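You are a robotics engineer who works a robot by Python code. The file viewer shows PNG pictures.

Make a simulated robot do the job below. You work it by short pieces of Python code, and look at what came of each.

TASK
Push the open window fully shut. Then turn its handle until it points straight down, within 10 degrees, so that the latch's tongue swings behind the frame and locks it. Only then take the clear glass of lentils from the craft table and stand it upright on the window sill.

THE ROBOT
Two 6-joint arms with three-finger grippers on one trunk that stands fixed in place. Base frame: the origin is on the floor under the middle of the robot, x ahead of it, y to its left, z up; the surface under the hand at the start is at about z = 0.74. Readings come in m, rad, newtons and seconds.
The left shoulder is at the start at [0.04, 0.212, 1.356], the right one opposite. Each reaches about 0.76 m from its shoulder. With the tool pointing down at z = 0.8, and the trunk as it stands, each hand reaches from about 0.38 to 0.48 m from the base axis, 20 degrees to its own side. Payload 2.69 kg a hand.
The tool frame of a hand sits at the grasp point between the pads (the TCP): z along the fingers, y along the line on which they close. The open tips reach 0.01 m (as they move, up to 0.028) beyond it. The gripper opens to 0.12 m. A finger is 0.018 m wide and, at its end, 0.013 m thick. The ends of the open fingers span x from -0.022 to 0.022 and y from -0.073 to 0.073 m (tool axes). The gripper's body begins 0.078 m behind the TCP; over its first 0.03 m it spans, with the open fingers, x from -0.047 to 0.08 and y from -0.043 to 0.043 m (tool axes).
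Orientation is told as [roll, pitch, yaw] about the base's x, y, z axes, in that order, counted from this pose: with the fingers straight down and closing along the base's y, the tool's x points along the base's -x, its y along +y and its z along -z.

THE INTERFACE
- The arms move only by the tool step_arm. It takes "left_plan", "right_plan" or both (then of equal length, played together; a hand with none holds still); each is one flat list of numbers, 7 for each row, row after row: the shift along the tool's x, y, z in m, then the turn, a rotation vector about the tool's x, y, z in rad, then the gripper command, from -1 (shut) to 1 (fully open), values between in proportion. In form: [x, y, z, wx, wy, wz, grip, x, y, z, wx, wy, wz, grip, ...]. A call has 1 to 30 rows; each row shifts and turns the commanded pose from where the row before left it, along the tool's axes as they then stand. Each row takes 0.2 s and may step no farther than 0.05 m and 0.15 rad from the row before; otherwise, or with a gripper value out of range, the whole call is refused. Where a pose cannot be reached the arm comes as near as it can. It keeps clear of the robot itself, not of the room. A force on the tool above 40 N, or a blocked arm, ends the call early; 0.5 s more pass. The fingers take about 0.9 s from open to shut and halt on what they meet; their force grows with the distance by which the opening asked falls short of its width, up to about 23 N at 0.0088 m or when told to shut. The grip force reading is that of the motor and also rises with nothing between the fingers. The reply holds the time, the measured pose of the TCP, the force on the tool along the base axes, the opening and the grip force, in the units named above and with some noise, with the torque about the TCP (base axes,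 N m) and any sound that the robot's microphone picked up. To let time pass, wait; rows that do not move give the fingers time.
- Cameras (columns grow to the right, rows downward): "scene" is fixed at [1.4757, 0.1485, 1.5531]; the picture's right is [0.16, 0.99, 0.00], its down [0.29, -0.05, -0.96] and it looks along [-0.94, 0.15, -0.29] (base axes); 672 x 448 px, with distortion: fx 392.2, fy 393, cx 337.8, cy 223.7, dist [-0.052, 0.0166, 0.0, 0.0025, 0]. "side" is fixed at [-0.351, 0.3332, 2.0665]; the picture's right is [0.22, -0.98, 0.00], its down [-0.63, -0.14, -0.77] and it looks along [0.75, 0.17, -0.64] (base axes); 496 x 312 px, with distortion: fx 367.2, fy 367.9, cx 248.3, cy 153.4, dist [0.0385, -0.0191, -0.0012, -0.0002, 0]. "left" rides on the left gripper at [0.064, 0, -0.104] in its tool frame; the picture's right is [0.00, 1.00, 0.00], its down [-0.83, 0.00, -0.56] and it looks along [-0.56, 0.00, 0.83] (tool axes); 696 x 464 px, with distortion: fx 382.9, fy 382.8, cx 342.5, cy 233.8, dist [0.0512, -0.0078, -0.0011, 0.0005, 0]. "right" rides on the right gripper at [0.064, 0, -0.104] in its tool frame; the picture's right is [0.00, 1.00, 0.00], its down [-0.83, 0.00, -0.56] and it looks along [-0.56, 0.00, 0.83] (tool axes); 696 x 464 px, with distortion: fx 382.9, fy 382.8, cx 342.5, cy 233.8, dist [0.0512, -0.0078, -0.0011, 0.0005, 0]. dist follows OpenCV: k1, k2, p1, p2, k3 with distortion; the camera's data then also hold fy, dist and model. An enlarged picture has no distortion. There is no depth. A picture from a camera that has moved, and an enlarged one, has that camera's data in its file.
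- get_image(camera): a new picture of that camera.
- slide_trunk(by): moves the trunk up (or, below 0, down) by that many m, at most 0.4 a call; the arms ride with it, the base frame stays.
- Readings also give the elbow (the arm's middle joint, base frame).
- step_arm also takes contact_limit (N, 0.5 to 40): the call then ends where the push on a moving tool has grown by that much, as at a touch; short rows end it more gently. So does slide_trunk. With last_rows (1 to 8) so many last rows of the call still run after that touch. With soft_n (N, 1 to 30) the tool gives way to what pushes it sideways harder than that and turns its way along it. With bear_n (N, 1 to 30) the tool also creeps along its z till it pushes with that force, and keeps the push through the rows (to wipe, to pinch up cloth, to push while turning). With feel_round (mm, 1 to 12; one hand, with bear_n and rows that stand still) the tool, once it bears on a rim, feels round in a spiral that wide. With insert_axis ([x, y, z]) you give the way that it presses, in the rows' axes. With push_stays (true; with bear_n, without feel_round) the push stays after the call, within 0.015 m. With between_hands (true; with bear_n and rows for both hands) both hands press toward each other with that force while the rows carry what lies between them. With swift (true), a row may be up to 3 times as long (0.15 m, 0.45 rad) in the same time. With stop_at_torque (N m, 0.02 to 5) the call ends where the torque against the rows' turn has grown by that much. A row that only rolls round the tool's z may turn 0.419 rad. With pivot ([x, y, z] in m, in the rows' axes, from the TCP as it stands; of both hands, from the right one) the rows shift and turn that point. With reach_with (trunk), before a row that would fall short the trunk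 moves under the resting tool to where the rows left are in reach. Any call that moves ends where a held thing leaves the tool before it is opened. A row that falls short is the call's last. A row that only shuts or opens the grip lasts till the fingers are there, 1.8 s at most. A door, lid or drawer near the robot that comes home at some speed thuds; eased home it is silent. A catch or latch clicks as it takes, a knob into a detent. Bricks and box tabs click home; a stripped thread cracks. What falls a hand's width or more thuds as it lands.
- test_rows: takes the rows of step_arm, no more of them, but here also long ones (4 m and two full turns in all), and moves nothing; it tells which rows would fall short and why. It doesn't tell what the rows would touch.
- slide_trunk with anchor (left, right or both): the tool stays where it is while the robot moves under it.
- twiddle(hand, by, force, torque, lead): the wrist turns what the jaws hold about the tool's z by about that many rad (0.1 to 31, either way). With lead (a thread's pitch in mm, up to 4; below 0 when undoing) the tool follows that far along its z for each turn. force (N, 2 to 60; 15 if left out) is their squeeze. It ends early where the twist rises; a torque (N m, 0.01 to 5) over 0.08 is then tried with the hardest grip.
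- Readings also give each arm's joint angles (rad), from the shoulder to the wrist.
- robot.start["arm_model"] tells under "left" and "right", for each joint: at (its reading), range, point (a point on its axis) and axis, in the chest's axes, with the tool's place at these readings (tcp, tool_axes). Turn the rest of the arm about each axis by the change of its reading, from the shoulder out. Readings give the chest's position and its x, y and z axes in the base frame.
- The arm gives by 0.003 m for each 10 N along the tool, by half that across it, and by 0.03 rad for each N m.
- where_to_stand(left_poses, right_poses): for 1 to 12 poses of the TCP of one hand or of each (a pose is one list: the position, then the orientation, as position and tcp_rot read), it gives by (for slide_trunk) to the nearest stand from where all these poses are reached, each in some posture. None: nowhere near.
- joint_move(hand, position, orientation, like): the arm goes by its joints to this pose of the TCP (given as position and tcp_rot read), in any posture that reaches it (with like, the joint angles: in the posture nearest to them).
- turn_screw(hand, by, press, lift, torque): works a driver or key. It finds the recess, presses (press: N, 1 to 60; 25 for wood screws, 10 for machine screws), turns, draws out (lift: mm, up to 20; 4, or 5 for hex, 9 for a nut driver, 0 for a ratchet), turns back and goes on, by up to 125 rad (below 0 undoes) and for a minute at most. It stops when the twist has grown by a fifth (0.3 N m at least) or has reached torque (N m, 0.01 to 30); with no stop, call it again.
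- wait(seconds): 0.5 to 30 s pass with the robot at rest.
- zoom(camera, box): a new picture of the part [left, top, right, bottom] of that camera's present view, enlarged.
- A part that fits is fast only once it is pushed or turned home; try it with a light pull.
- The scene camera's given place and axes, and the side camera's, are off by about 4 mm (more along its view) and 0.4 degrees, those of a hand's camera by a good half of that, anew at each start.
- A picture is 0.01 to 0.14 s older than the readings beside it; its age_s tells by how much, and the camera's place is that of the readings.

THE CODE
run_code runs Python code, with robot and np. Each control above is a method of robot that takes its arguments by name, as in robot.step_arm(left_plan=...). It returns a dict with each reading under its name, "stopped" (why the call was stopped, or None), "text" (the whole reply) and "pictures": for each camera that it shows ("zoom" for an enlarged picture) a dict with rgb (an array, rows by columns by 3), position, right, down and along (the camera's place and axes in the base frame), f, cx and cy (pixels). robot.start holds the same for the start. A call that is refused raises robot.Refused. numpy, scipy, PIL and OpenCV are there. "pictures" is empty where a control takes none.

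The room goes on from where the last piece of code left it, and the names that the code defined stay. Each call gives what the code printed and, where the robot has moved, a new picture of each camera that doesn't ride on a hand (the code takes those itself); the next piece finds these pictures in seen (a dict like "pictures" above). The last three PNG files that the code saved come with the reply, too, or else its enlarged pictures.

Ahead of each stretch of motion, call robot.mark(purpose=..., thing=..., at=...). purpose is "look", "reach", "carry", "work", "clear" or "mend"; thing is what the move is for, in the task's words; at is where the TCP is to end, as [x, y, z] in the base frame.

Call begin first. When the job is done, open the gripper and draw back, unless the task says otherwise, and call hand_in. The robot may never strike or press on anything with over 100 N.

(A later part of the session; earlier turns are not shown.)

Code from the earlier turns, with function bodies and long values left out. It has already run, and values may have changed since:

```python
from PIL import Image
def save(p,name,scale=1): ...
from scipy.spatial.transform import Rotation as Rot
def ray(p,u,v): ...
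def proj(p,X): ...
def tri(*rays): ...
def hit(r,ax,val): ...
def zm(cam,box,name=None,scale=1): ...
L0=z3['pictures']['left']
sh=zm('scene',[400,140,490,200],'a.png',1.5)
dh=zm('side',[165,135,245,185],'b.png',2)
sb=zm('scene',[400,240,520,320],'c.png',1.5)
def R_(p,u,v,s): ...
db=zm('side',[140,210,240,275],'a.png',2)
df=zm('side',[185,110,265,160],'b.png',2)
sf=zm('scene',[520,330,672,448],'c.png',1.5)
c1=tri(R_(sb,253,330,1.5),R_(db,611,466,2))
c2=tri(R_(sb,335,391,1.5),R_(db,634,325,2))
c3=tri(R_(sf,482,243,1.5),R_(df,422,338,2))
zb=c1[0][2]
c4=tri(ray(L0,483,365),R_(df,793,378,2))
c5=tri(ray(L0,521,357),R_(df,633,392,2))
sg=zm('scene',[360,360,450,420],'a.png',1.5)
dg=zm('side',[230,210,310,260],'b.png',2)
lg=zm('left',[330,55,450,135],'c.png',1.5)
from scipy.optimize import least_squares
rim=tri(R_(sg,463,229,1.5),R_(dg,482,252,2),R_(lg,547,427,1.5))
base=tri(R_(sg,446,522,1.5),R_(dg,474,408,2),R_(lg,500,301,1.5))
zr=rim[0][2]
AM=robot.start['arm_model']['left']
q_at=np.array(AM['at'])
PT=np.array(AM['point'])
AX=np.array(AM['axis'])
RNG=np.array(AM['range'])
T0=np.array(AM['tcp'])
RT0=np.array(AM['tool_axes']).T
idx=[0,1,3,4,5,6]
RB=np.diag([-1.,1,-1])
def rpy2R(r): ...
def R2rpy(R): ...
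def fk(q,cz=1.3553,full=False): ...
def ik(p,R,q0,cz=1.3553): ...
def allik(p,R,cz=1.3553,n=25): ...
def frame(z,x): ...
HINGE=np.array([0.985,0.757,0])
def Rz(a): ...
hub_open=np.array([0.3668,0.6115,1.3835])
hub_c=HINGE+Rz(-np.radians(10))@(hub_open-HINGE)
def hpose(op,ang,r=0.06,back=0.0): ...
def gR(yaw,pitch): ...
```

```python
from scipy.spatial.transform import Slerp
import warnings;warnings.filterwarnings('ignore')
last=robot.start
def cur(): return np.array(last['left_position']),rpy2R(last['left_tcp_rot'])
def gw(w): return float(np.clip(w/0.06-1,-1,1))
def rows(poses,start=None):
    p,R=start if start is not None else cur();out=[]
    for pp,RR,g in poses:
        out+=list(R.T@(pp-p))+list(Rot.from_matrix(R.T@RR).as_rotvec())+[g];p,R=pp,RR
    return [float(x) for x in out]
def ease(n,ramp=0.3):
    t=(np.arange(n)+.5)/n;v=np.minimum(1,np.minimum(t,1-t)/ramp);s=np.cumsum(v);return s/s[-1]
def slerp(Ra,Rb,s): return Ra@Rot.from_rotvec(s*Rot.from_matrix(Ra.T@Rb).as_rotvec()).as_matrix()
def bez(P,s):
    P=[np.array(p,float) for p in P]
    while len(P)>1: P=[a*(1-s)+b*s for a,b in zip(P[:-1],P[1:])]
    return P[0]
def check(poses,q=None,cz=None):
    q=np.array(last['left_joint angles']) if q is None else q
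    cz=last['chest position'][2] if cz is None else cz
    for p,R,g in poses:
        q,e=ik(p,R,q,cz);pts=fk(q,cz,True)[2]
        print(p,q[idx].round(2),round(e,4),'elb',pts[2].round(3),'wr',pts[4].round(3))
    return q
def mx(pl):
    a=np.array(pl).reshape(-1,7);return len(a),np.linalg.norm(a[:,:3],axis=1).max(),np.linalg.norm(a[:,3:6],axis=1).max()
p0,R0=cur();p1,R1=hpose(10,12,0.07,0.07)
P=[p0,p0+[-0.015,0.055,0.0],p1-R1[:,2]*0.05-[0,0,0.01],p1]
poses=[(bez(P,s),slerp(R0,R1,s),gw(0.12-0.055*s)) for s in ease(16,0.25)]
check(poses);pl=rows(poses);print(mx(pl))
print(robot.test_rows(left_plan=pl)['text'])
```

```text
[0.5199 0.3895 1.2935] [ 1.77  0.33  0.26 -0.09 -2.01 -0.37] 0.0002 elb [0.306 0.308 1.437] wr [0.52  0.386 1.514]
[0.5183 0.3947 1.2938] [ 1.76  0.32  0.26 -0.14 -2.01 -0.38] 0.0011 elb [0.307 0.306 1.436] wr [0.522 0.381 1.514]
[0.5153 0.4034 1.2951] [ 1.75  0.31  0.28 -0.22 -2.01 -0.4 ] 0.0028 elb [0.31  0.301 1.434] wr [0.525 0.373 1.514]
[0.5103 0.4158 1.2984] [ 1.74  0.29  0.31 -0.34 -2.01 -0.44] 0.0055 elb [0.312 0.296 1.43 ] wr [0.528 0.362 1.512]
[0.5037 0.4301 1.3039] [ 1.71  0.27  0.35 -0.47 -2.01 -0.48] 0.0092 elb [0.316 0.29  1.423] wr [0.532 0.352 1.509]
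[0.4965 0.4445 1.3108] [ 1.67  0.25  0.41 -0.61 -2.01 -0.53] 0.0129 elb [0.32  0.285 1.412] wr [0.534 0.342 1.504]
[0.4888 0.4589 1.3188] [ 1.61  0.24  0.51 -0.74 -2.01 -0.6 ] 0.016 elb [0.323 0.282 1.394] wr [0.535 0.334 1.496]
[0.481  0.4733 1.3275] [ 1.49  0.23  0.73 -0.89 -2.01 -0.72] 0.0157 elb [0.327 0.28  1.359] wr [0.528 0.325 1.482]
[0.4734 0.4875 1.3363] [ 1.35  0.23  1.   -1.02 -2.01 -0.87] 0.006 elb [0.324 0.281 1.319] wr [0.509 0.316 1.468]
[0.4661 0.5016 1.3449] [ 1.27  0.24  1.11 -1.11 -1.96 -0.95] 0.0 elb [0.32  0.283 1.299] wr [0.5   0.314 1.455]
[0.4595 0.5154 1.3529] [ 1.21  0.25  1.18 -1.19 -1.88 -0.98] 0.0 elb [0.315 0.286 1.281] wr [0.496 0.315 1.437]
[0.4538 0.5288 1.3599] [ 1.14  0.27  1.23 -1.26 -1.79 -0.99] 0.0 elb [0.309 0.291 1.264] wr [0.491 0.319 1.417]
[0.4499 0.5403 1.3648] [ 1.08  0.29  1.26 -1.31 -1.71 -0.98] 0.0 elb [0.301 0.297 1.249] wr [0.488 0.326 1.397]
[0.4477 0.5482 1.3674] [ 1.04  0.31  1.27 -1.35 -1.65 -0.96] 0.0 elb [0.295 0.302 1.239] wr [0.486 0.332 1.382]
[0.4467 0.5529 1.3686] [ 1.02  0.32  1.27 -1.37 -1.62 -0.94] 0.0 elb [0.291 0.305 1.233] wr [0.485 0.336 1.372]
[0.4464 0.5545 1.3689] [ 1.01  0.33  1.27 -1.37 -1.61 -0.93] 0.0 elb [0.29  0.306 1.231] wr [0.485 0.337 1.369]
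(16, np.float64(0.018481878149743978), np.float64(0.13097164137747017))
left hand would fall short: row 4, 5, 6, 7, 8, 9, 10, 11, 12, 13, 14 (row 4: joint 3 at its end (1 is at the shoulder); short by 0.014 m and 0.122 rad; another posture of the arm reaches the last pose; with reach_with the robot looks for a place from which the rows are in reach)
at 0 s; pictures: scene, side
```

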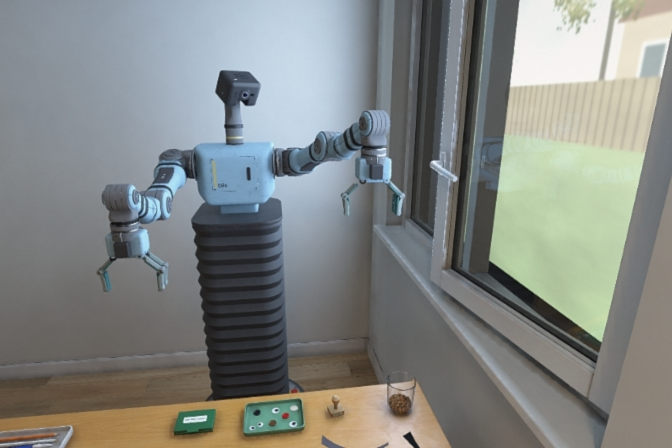

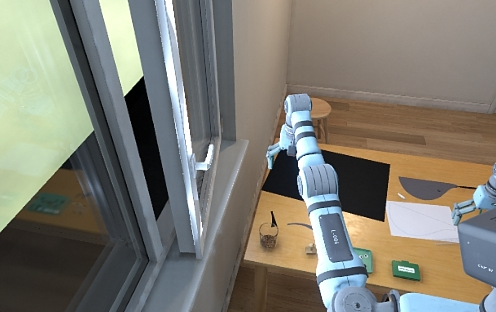

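```python
qa=np.array(last['left_joint angles']);qb,_=ik(p1,R1,[1,0.33,0,1.27,-1.37,-1.6,-0.93])
pa,Ra=fk(qa)
poses=[]
for s in ease(17,0.25):
    p,R=fk(qa+(qb-qa)*s);poses.append((p+(p0-pa)*(1-s),R,gw(0.12-0.055*s)))
check(poses);pl=rows(poses);print(mx(pl))
print(robot.test_rows(left_plan=pl)['text'])
```

```text
[0.5211 0.3909 1.2923] [ 1.76  0.34  0.27 -0.08 -2.01 -0.37] 0.0002 elb [0.307 0.309 1.434] wr [0.52  0.387 1.513]
[0.5231 0.4    1.289 ] [ 1.73  0.34  0.31 -0.12 -2.   -0.38] 0.0 elb [0.309 0.309 1.427] wr [0.521 0.387 1.509]
[0.5258 0.4151 1.2843] [ 1.7   0.33  0.35 -0.18 -1.98 -0.41] 0.0 elb [0.311 0.309 1.419] wr [0.523 0.386 1.503]
[0.5283 0.4358 1.2796] [ 1.65  0.33  0.41 -0.26 -1.95 -0.45] 0.0 elb [0.314 0.309 1.406] wr [0.524 0.384 1.494]
[0.5295 0.4599 1.2767] [ 1.6   0.33  0.48 -0.37 -1.92 -0.49] 0.0 elb [0.316 0.309 1.39 ] wr [0.526 0.382 1.483]
[0.5287 0.4823 1.2769] [ 1.54  0.33  0.56 -0.47 -1.89 -0.54] 0.0 elb [0.318 0.308 1.374] wr [0.526 0.379 1.472]
[0.5259 0.5025 1.2798] [ 1.48  0.33  0.64 -0.57 -1.85 -0.58] 0.0 elb [0.318 0.308 1.358] wr [0.525 0.376 1.46 ]
[0.5213 0.5203 1.2855] [ 1.42  0.33  0.72 -0.67 -1.82 -0.62] 0.0 elb [0.318 0.308 1.341] wr [0.523 0.372 1.449]
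[0.5149 0.5352 1.2935] [ 1.36  0.33  0.8  -0.77 -1.79 -0.67] 0.0 elb [0.317 0.308 1.325] wr [0.521 0.368 1.437]
[0.5068 0.547  1.3035] [ 1.3   0.33  0.88 -0.88 -1.76 -0.71] 0.0 elb [0.315 0.307 1.308] wr [0.517 0.364 1.425]
[0.4972 0.5554 1.3152] [ 1.24  0.33  0.96 -0.98 -1.73 -0.76] 0.0 elb [0.311 0.307 1.292] wr [0.512 0.359 1.413]
[0.4861 0.5603 1.3282] [ 1.18  0.33  1.04 -1.08 -1.7  -0.8 ] 0.0 elb [0.307 0.307 1.276] wr [0.507 0.354 1.402]
[0.4735 0.5616 1.342 ] [ 1.12  0.33  1.12 -1.18 -1.67 -0.85] 0.0 elb [0.302 0.307 1.26 ] wr [0.5   0.348 1.39 ]
[0.4622 0.56   1.3537] [ 1.07  0.33  1.19 -1.27 -1.64 -0.88] 0.0 elb [0.297 0.307 1.247] wr [0.494 0.344 1.381]
[0.4536 0.5574 1.3622] [ 1.04  0.33  1.23 -1.33 -1.62 -0.91] 0.0 elb [0.293 0.307 1.238] wr [0.489 0.34  1.374]
[0.4482 0.5553 1.3673] [ 1.02  0.33  1.26 -1.36 -1.61 -0.93] 0.0 elb [0.291 0.306 1.233] wr [0.486 0.338 1.37 ]
[0.4464 0.5545 1.3689] [ 1.01  0.33  1.27 -1.37 -1.61 -0.93] 0.0 elb [0.29  0.306 1.231] wr [0.485 0.337 1.369]
(17, np.float64(0.02424499602966987), np.float64(0.12612642257974754))
every row is in reach
at 0 s; pictures: scene, side
```

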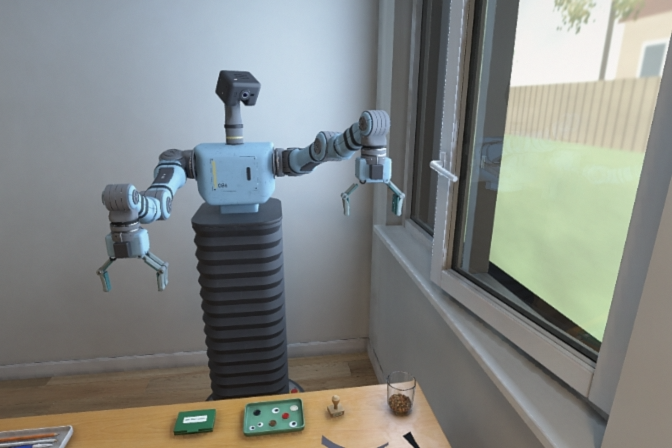

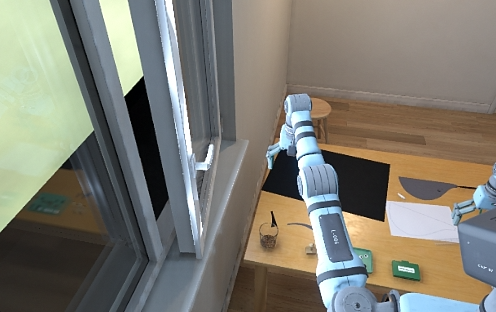

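```python
poses=[]
for s in ease(17,0.25):
    p,R=fk(qa+(qb-qa)*s);poses.append((p+(p0-pa)*(1-s)+np.array([0,-0.02,0])*np.sin(np.pi*s**1.6),R,gw(0.12-0.055*s)))
pl=rows(poses);t=robot.test_rows(left_plan=pl)['text'];print(t)
if t.startswith('every'):
    robot.mark(purpose='reach',thing='window handle',at=hpose(10,12,0.07,0.004)[0].tolist())
    last=robot.step_arm(left_plan=pl);print(last['text'])
    L1=robot.get_image(camera='left')['pictures']['left'];save(L1,'a.png',1.5)
    s1=zm('scene',[380,125,500,205],'b.png',1.5)
    d1=zm('side',[175,125,275,188],'c.png',2)
```

```text
every row is in reach
time: 3.8
left_position: [0.4459, 0.5535, 1.3704]
left_tcp_rot: [1.57, 0.213, 0.17]
left_wrist_force: [0.2, -0.1, 0.5]
left_torque: [0.0, 0.03, 0.02]
left_gripper_width: 0.0653
left_grip_force: 0.0
left_joint angles: [1.007, 0.326, 0.0, 1.279, -1.368, -1.607, -0.941]
left_elbow: [0.2883, 0.3053, 1.2317]
right_position: [0.5531, -0.2115, 1.1355]
right_tcp_rot: [0.001, 0.002, 0.001]
right_wrist_force: [-0.6, -0.2, 0.1]
right_torque: [-0.01, -0.02, -0.01]
right_gripper_width: 0.1202
right_grip_force: 0.0
right_joint angles: [1.216, 0.0, 0.0, 0.787, 0.0, -2.005, 0.0]
right_elbow: [0.3289, -0.2118, 1.2823]
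left joints allow a turn about the tool's z of: [1.92, -3.84]
trunk travel left (down, up): [-0.483, 0.015]
chest position: [-0.0011, 0.0011, 1.3578]
chest axes: [[1.0, 0.0, -0.0002], [0.0, 1.0, -0.0001], [0.0002, 0.0001, 1.0]]
at 4 s; pictures: scene, side, a.png, b.png, c.png
```

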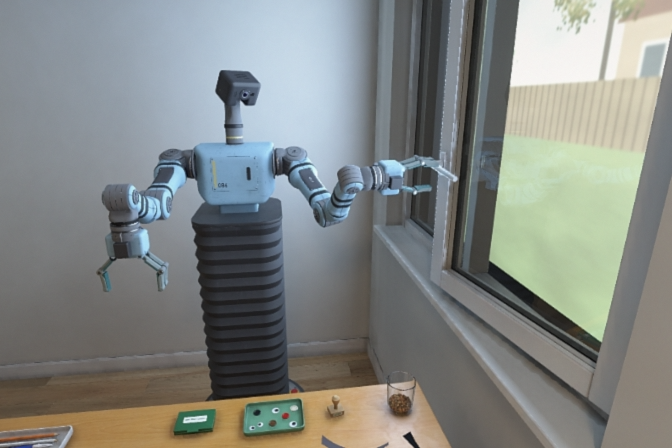

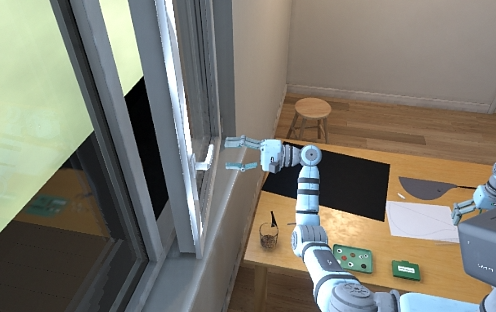

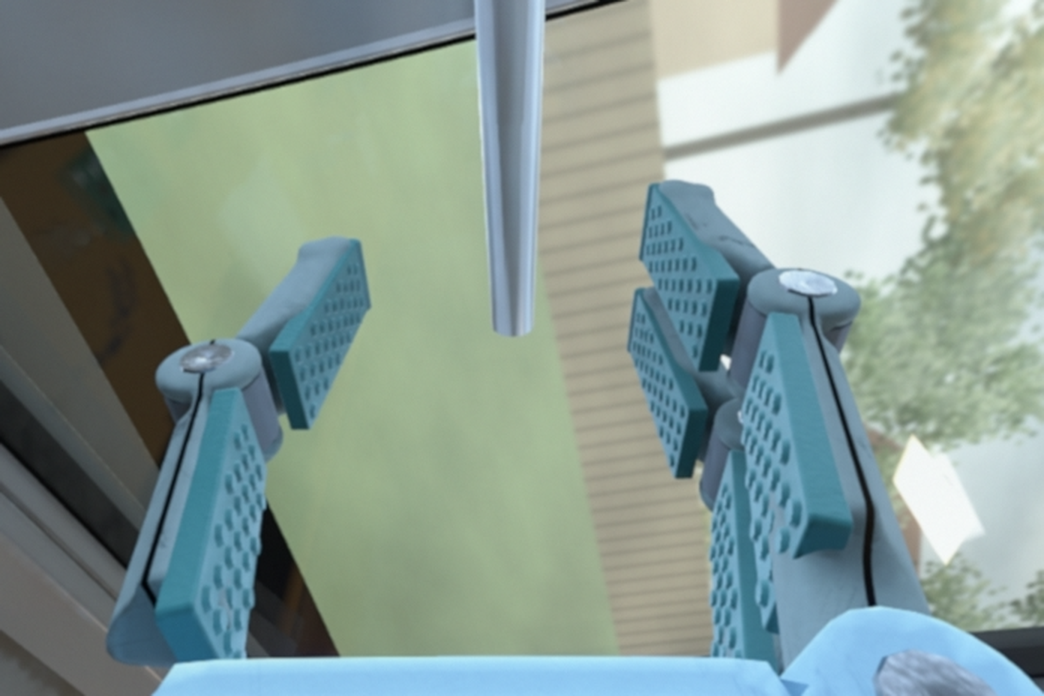

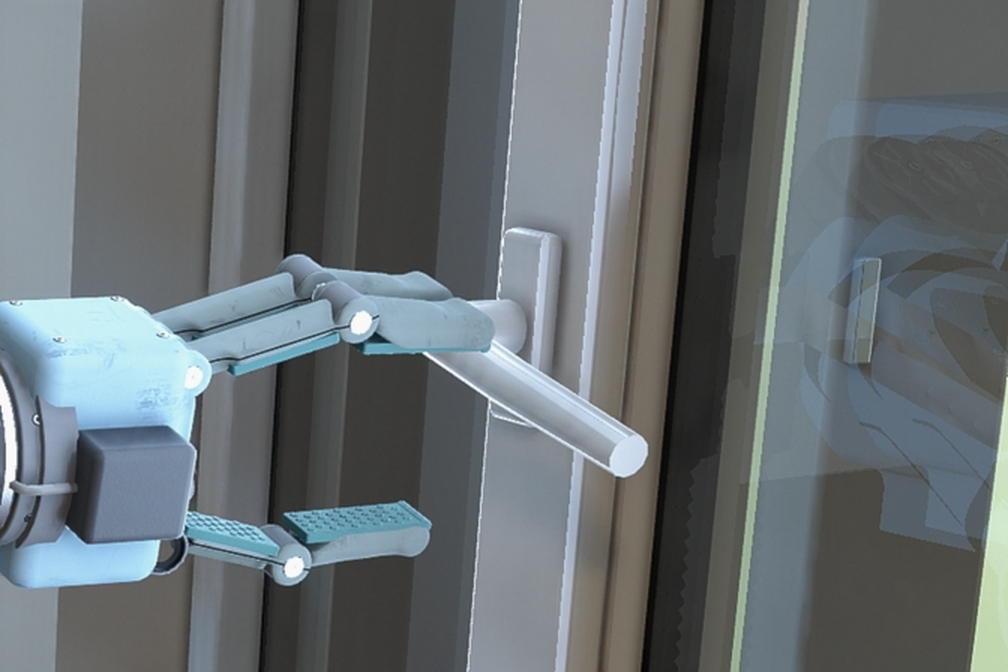

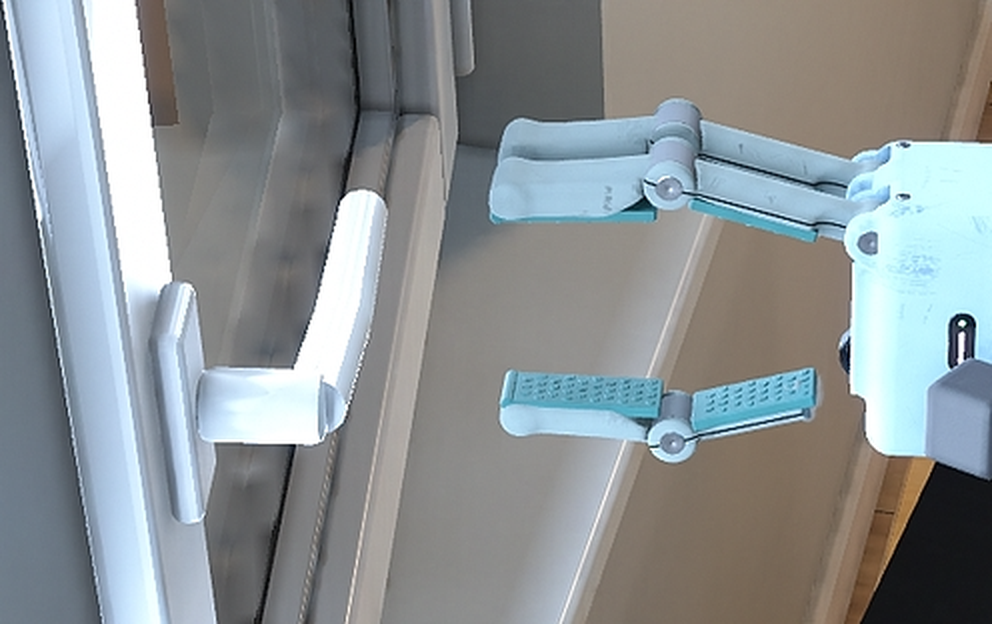

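```python
print('tip',tri(R_(sh,617,438,1.5),R_(dh,579,136,2),R_(L1,513,328,1.5)))
p0,R0=cur();p1,R1=hpose(10,12,0.07,0.006)
poses=[(p0+(p1-p0)*s,slerp(R0,R1,s),gw(0.065-0.022*s)) for s in ease(6,0.3)]+[(p1,R1,-1.0)]
last=robot.step_arm(left_plan=rows(poses));print(last['text'])
L2=robot.get_image(camera='left')['pictures']['left'];save(L2,'a.png',1.5)
s1=zm('scene',[380,125,500,205],'b.png',1.5)
d1=zm('side',[160,125,260,188],'c.png',2)
```

```text
tip (array([0.4789, 0.6346, 1.3598]), [0.001987440325760713, 0.0031444226819201957, 0.0029020642327848823])
time: 6.4
left_position: [0.4368, 0.6175, 1.3715]
left_tcp_rot: [1.576, 0.21, 0.179]
left_wrist_force: [4.1, 1.6, 9.2]
left_torque: [0.07, 0.01, -0.03]
left_gripper_width: 0.0165
left_grip_force: 22.8
left_joint angles: [1.026, 0.478, 0.0, 1.171, -1.237, -1.529, -0.866]
left_elbow: [0.2769, 0.3484, 1.247]
right_position: [0.5533, -0.2136, 1.1359]
right_tcp_rot: [0.003, 0.002, 0.001]
right_wrist_force: [0.1, -0.3, -0.1]
right_torque: [-0.01, -0.01, 0.0]
right_gripper_width: 0.1202
right_grip_force: 0.1
right_joint angles: [1.216, 0.0, 0.0, 0.791, 0.0, -2.007, 0.0]
right_elbow: [0.3233, -0.2106, 1.2805]
left joints allow a turn about the tool's z of: [2.094, -3.84]
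trunk travel left (down, up): [-0.483, 0.015]
chest position: [0.0002, -0.0004, 1.3576]
chest axes: [[1.0, -0.0004, -0.0004], [0.0004, 1.0, 0.0009], [0.0004, -0.0009, 1.0]]
at 6 s; pictures: scene, side, a.png, b.png, c.png
```

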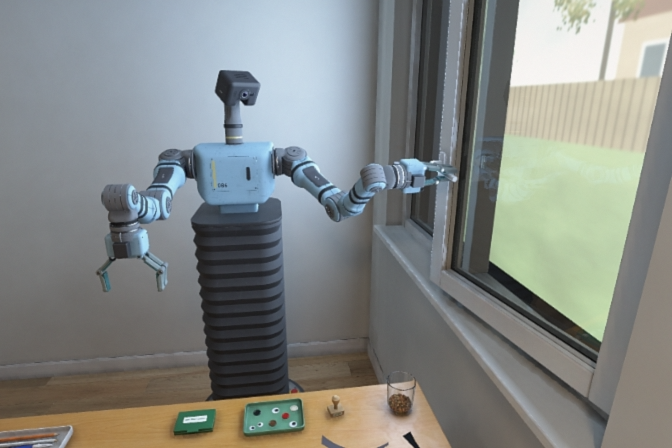

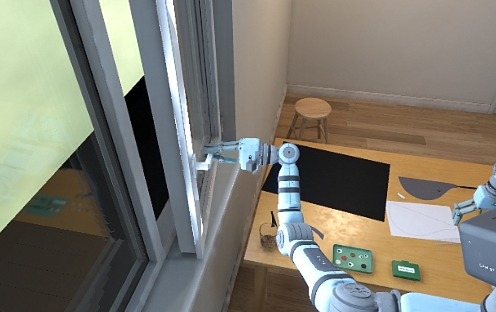

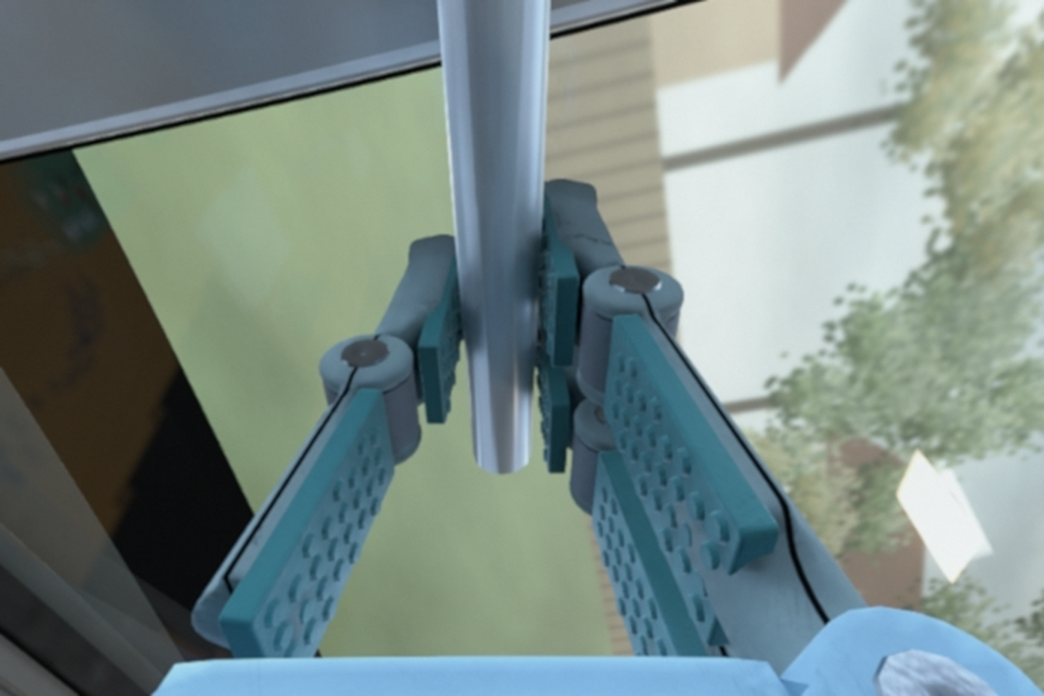

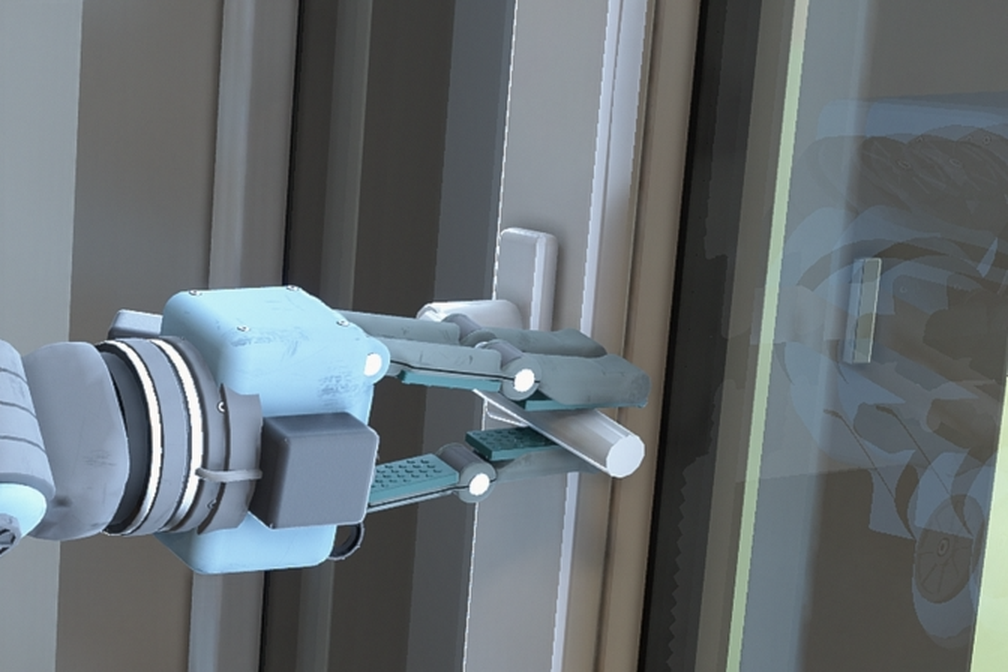

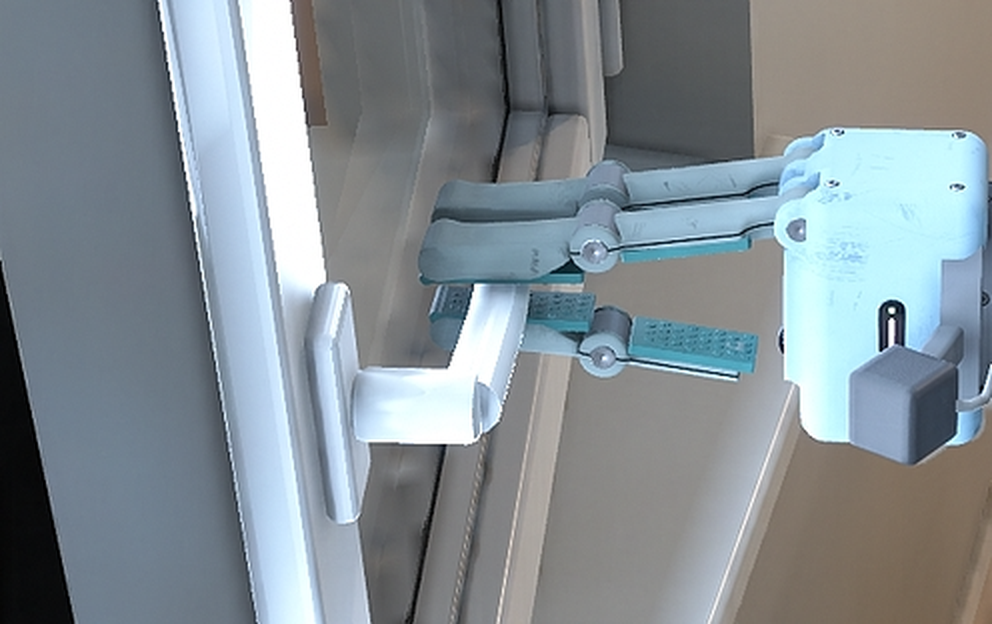

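```python
p0,R0=cur();pg_open,Rg_open=p0,R0
def swing(p,R,deg): 
    Q=Rz(-np.radians(deg));return HINGE+Q@(p-HINGE),Q@R
angs=list(np.linspace(0.45,9.0,20))+list(np.linspace(9.25,10.9,9))
poses=[]
for k,a in enumerate(angs):
    p,R=swing(p0,R0,a);poses.append((p+np.array([0.0005,0,0.0013])*min(1,(k+1)/4),R,-1.0))
pl=rows(poses);print(mx(pl),robot.test_rows(left_plan=pl)['text'])
robot.mark(purpose='work',thing='window',at=swing(p0,R0,10.1)[0].tolist())
last=robot.step_arm(left_plan=pl,contact_limit=16);print(last['text'])
s1=zm('scene',[400,125,520,205],'a.png',1.5)
d1=zm('side',[115,125,215,188],'b.png',2)
d2=zm('side',[130,210,230,275],'c.png',2)
```

```text
(29, np.float64(0.0044427569053478305), np.float64(0.007853981633974527)) every row is in reach
time: 12.5
left_position: [0.4201, 0.7158, 1.3724]
left_tcp_rot: [1.576, 0.21, -0.004]
left_wrist_force: [-1.5, -9.1, -1.1]
left_torque: [0.02, 0.09, 0.16]
left_gripper_width: 0.016
left_grip_force: 22.9
left_joint angles: [0.929, 0.77, 0.0, 1.166, -0.841, -1.288, -0.841]
left_elbow: [0.2257, 0.4173, 1.2548]
right_position: [0.5524, -0.2149, 1.1363]
right_tcp_rot: [0.005, 0.0, 0.0]
right_wrist_force: [0.0, 0.8, 0.2]
right_torque: [0.0, 0.01, -0.01]
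right_gripper_width: 0.1202
right_grip_force: 0.1
right_joint angles: [1.216, 0.0, 0.0, 0.789, 0.0, -2.007, 0.0]
right_elbow: [0.3233, -0.2106, 1.2805]
left joints allow a turn about the tool's z of: [2.094, -3.84]
trunk travel left (down, up): [-0.483, 0.015]
chest position: [-0.0003, -0.0044, 1.3569]
chest axes: [[1.0, -0.0004, 0.0004], [0.0004, 1.0, 0.0033], [-0.0004, -0.0033, 1.0]]
at 13 s; pictures: scene, side, a.png, b.png, c.png
```

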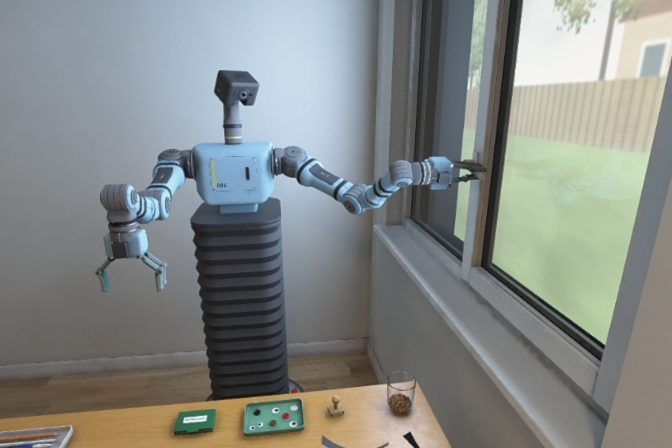

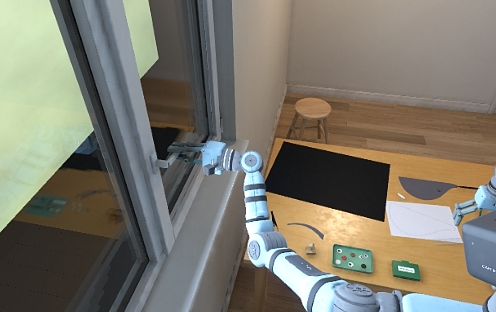

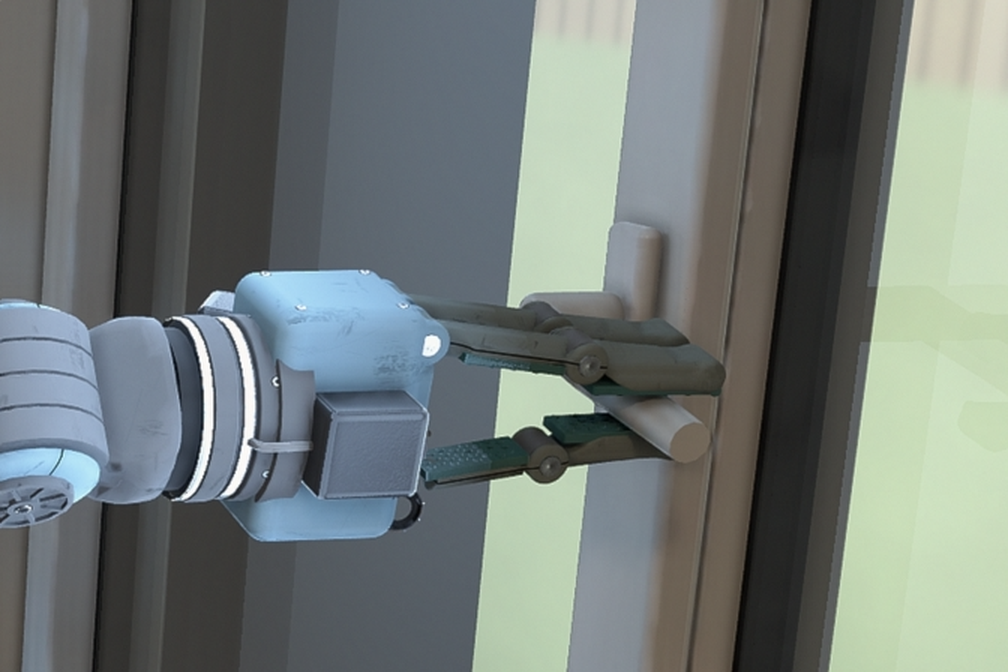

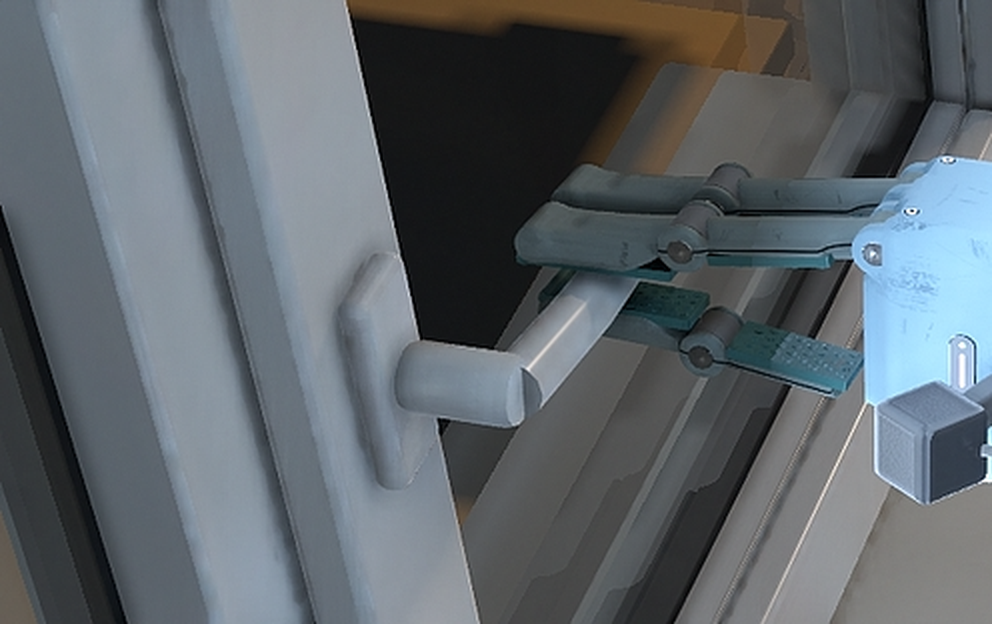

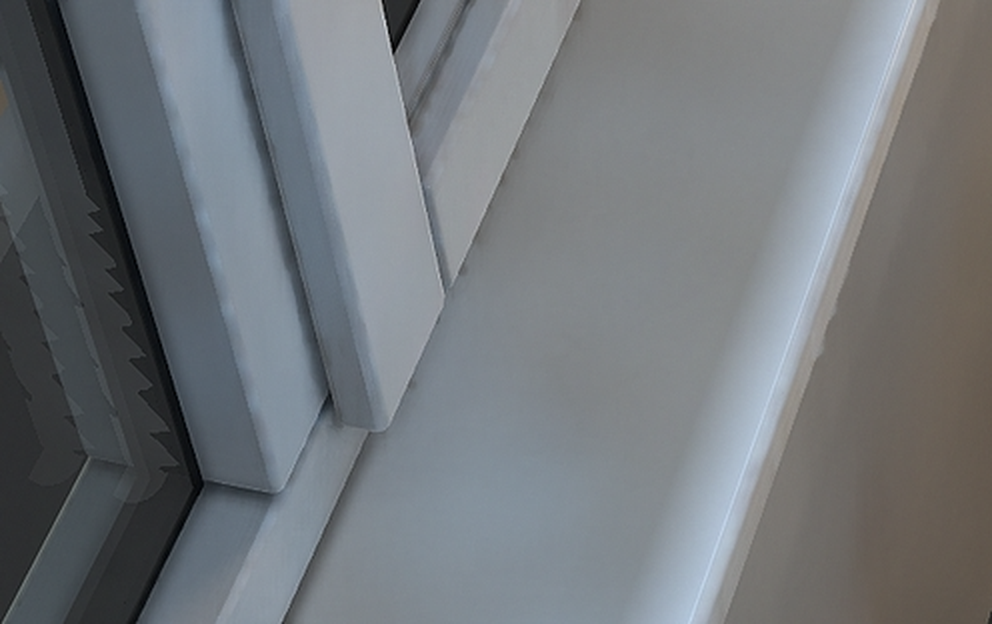

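```python
print(last['stopped'])
print('corner now',hit(R_(d2,385,430,2),2,0.9867),'before',hit(R_(db,611,466,2),2,0.9867))
print('rail bottom',hit(R_(d2,450,290,2),2,0.9867),hit(R_(d2,580,2,2),2,0.9867))
print('lip back',hit(R_(d2,335,424,2),2,0.9867))
print('base',tri(R_(s1,611,315,1.5),R_(d1,408,377,2)))
print('plate top',tri(R_(s1,636,226,1.5),R_(d1,365,283,2)))
d3=zm('side',[148,240,188,265],'a.png',2)
s3=zm('scene',[440,255,500,295],'b.png',1.5)
s4=zm('scene',[440,255,640,425],'c.png',1.5)
```

```text
None
corner now [0.3179 0.7624 0.9867] before [0.3284 0.6455 0.9867]
rail bottom [0.3804 0.7619 0.9867] [0.5243 0.7622 0.9867]
lip back [0.3164 0.7809 0.9867]
base (array([0.3483, 0.7535, 1.3831]), [0.0011474317351123566, 0.0011474317351119405])
plate top (array([0.3484, 0.7603, 1.4161]), [0.0006097164230993358, 0.0006097164230990114])
at 13 s; pictures: a.png, b.png, c.png
```

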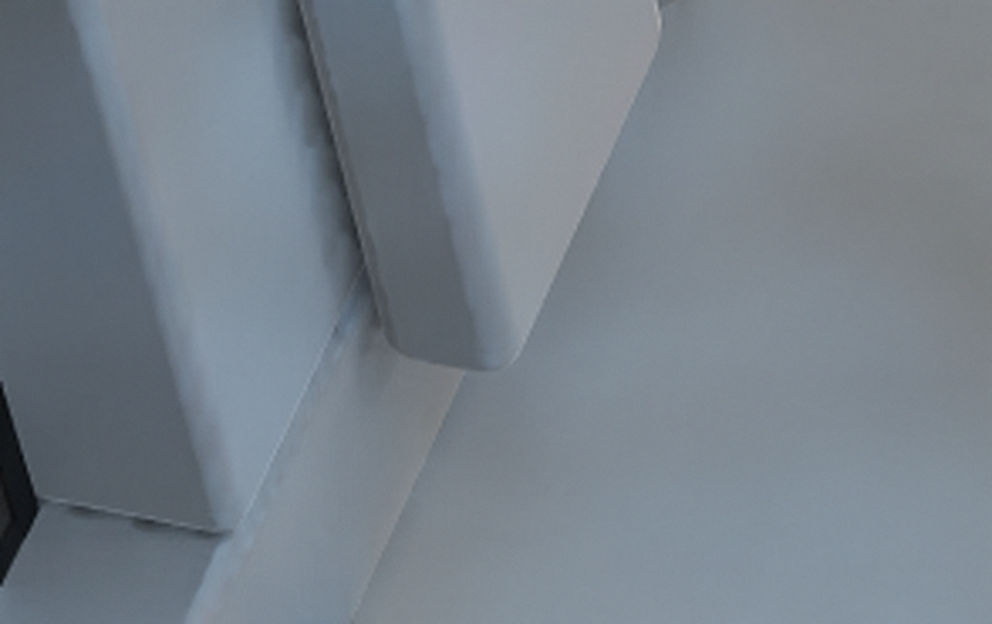

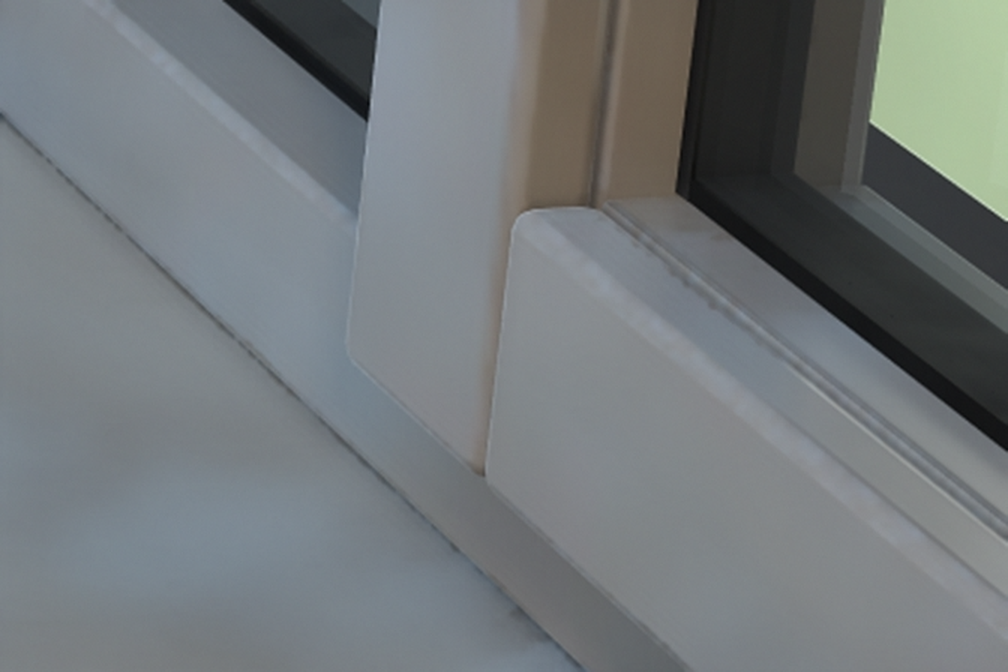

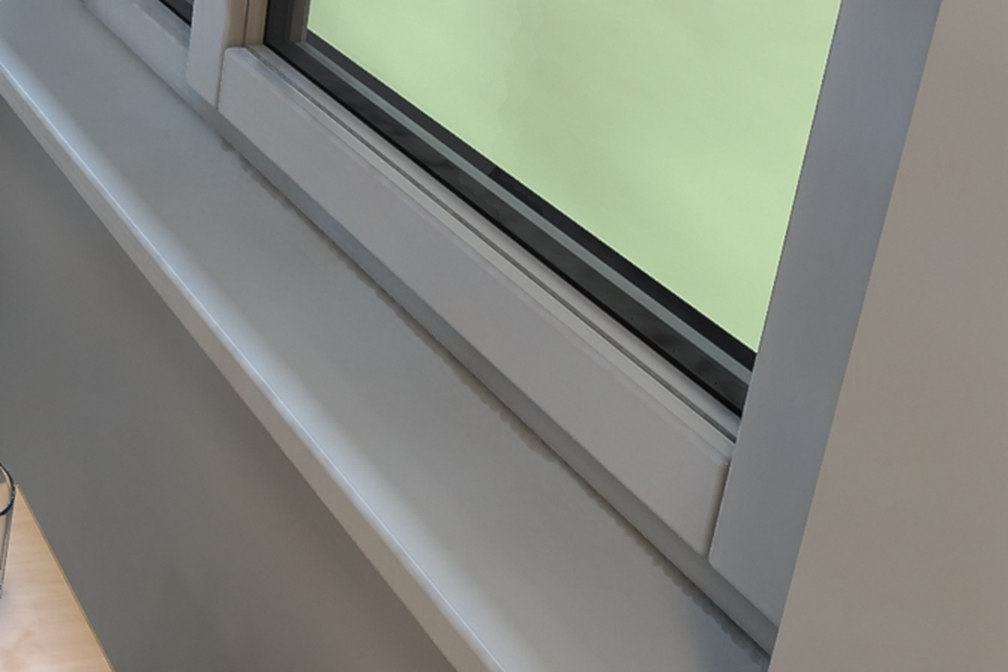

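```python
from PIL import ImageDraw
L3=robot.get_image(camera='left')['pictures']['left']
p0,R0=cur()
def overlay(p,pts,name,s):
    im=Image.fromarray(p['rgb']);im=im.resize((int(im.width*s),int(im.height*s)),Image.LANCZOS);d=ImageDraw.Draw(im)
    for X in pts:
        u,v=(proj(p,X)+.5)*s-.5;d.ellipse([u-2.5,v-2.5,u+2.5,v+2.5],fill=(255,0,0))
    im.save(name)
w=last['left_gripper_width']/2
pts=[p0+R0@np.array(t) for t in [(0.009,-w,0.027),(-0.009,-w,0.027),(0.009,-w,-0.015),(-0.009,-w,-0.015),(0.022,w,0.027),(0.022,w,-0.015),(-0.022,w,0.027),(-0.022,w,-0.015)]]
pts+=[np.array([0.3485,0.7535,1.3835]),np.array([0.3485,0.721,1.3835])]
d4=zm('side',[145,135,205,175]);s5=zm('scene',[445,145,505,185])
overlay(d4,pts,'a.png',2);overlay(s5,pts,'b.png',1.5);overlay(L3,pts,'c.png',1.5)
```

```text
at 13 s; pictures: a.png, b.png, c.png
```

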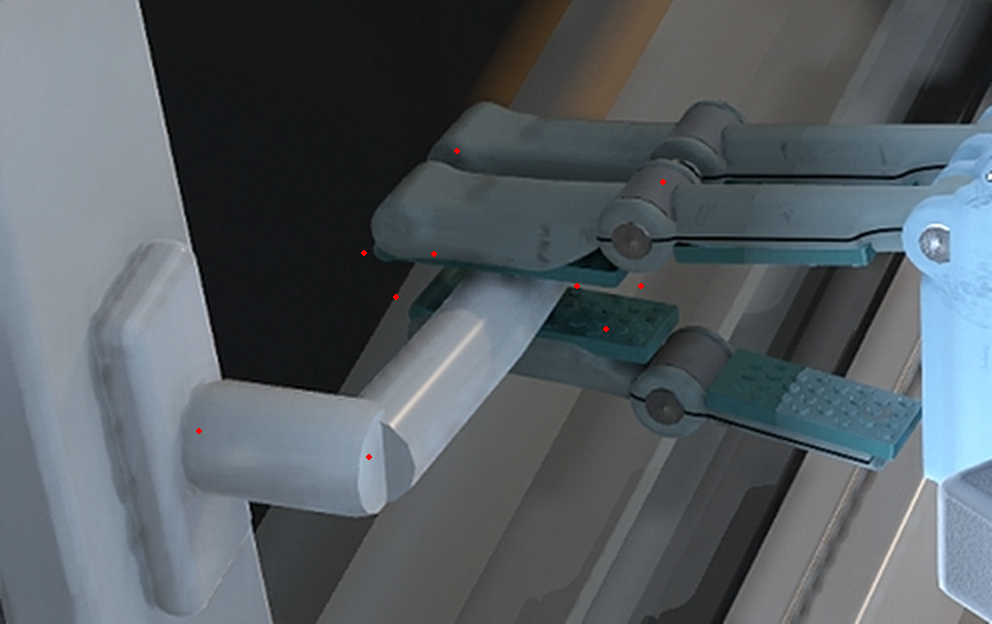

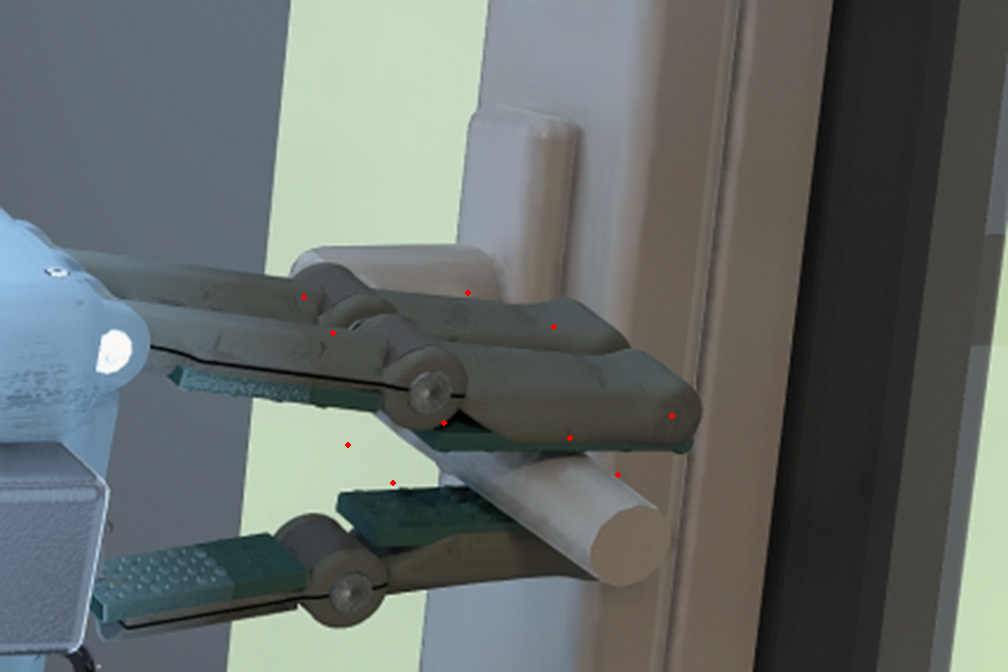

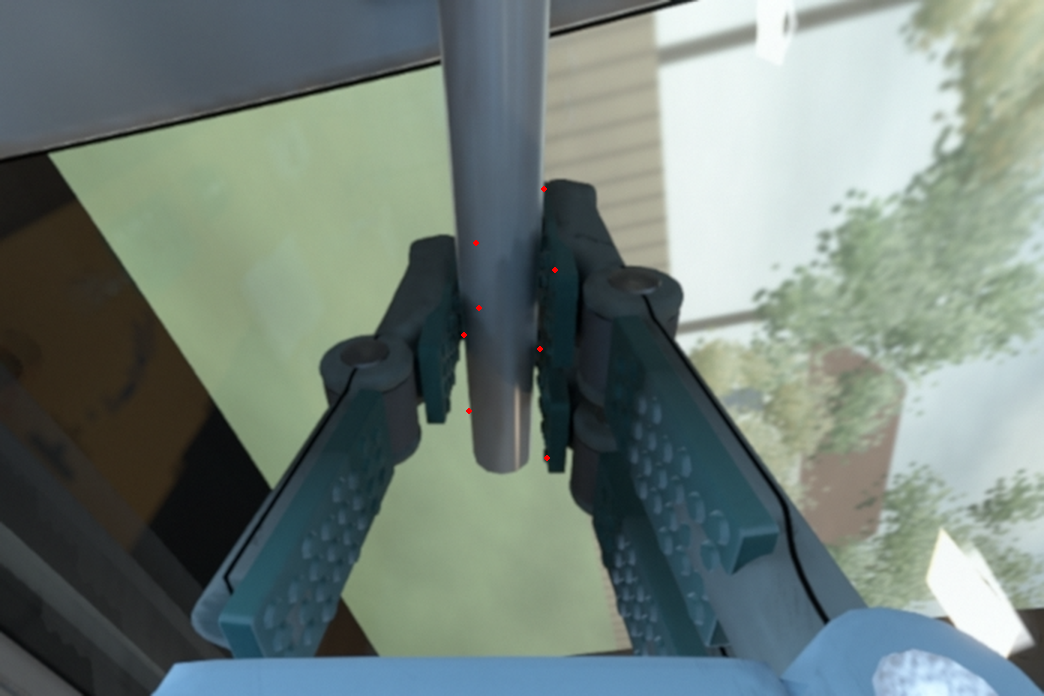

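```python
p0,R0=cur();HUB=np.array([0.3442,p0[1],1.388])
def turn(p,R,deg):
    Q=Rot.from_euler('y',np.radians(deg)).as_matrix();return HUB+Q@(p-HUB),Q@R
poses=[(*turn(p0,R0,78*s),-1.0) for s in ease(24,0.15)]
pl=rows(poses);t=robot.test_rows(left_plan=pl)['text'];print(mx(pl),t)
if t.startswith('every'):
    robot.mark(purpose='work',thing='window handle',at=poses[-1][0].tolist())
    last=robot.step_arm(left_plan=pl,contact_limit=24);print(last['stopped']);print(last['text'])
    s1=zm('scene',[410,135,530,215],'a.png',1.5)
    d1=zm('side',[115,135,225,205],'b.png',2)
    L4=robot.get_image(camera='left')['pictures']['left'];save(L4,'c.png',1.5)
```

```text
(24, np.float64(0.005158731309262091), np.float64(0.06658810515760998)) every row is in reach
stopped in row 5 (left hand): the force on the tool changed by as much as was asked; the commanded pose now lies on the row's line, as far along as the tool got
time: 14.1
left_position: [0.4184, 0.7166, 1.3707]
left_tcp_rot: [1.579, 0.254, -0.019]
left_wrist_force: [-1.8, -8.4, -0.5]
left_torque: [-0.01, -0.64, -0.14]
left_gripper_width: 0.0164
left_grip_force: 22.5
left_joint angles: [0.901, 0.785, 0.0, 1.197, -0.812, -1.288, -0.887]
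left_elbow: [0.2192, 0.4198, 1.2493]
right_position: [0.5529, -0.2141, 1.1364]
right_tcp_rot: [0.005, 0.0, 0.0]
right_wrist_force: [0.3, 0.1, 0.2]
right_torque: [0.0, 0.03, 0.02]
right_gripper_width: 0.1202
right_grip_force: 0.0
right_joint angles: [1.216, 0.0, 0.0, 0.791, 0.0, -2.007, 0.0]
right_elbow: [0.3241, -0.2119, 1.2825]
left joints allow a turn about the tool's z of: [2.094, -3.84]
trunk travel left (down, up): [-0.484, 0.014]
chest position: [0.0007, -0.0043, 1.3559]
chest axes: [[1.0, 0.0004, 0.0001], [-0.0004, 1.0, 0.0029], [-0.0001, -0.0029, 1.0]]
stopped in row 5 (left hand): the force on the tool changed by as much as was asked; the commanded pose now lies on the row's line, as far along as the tool got
at 14 s; pictures: scene, side, a.png, b.png, c.png
```

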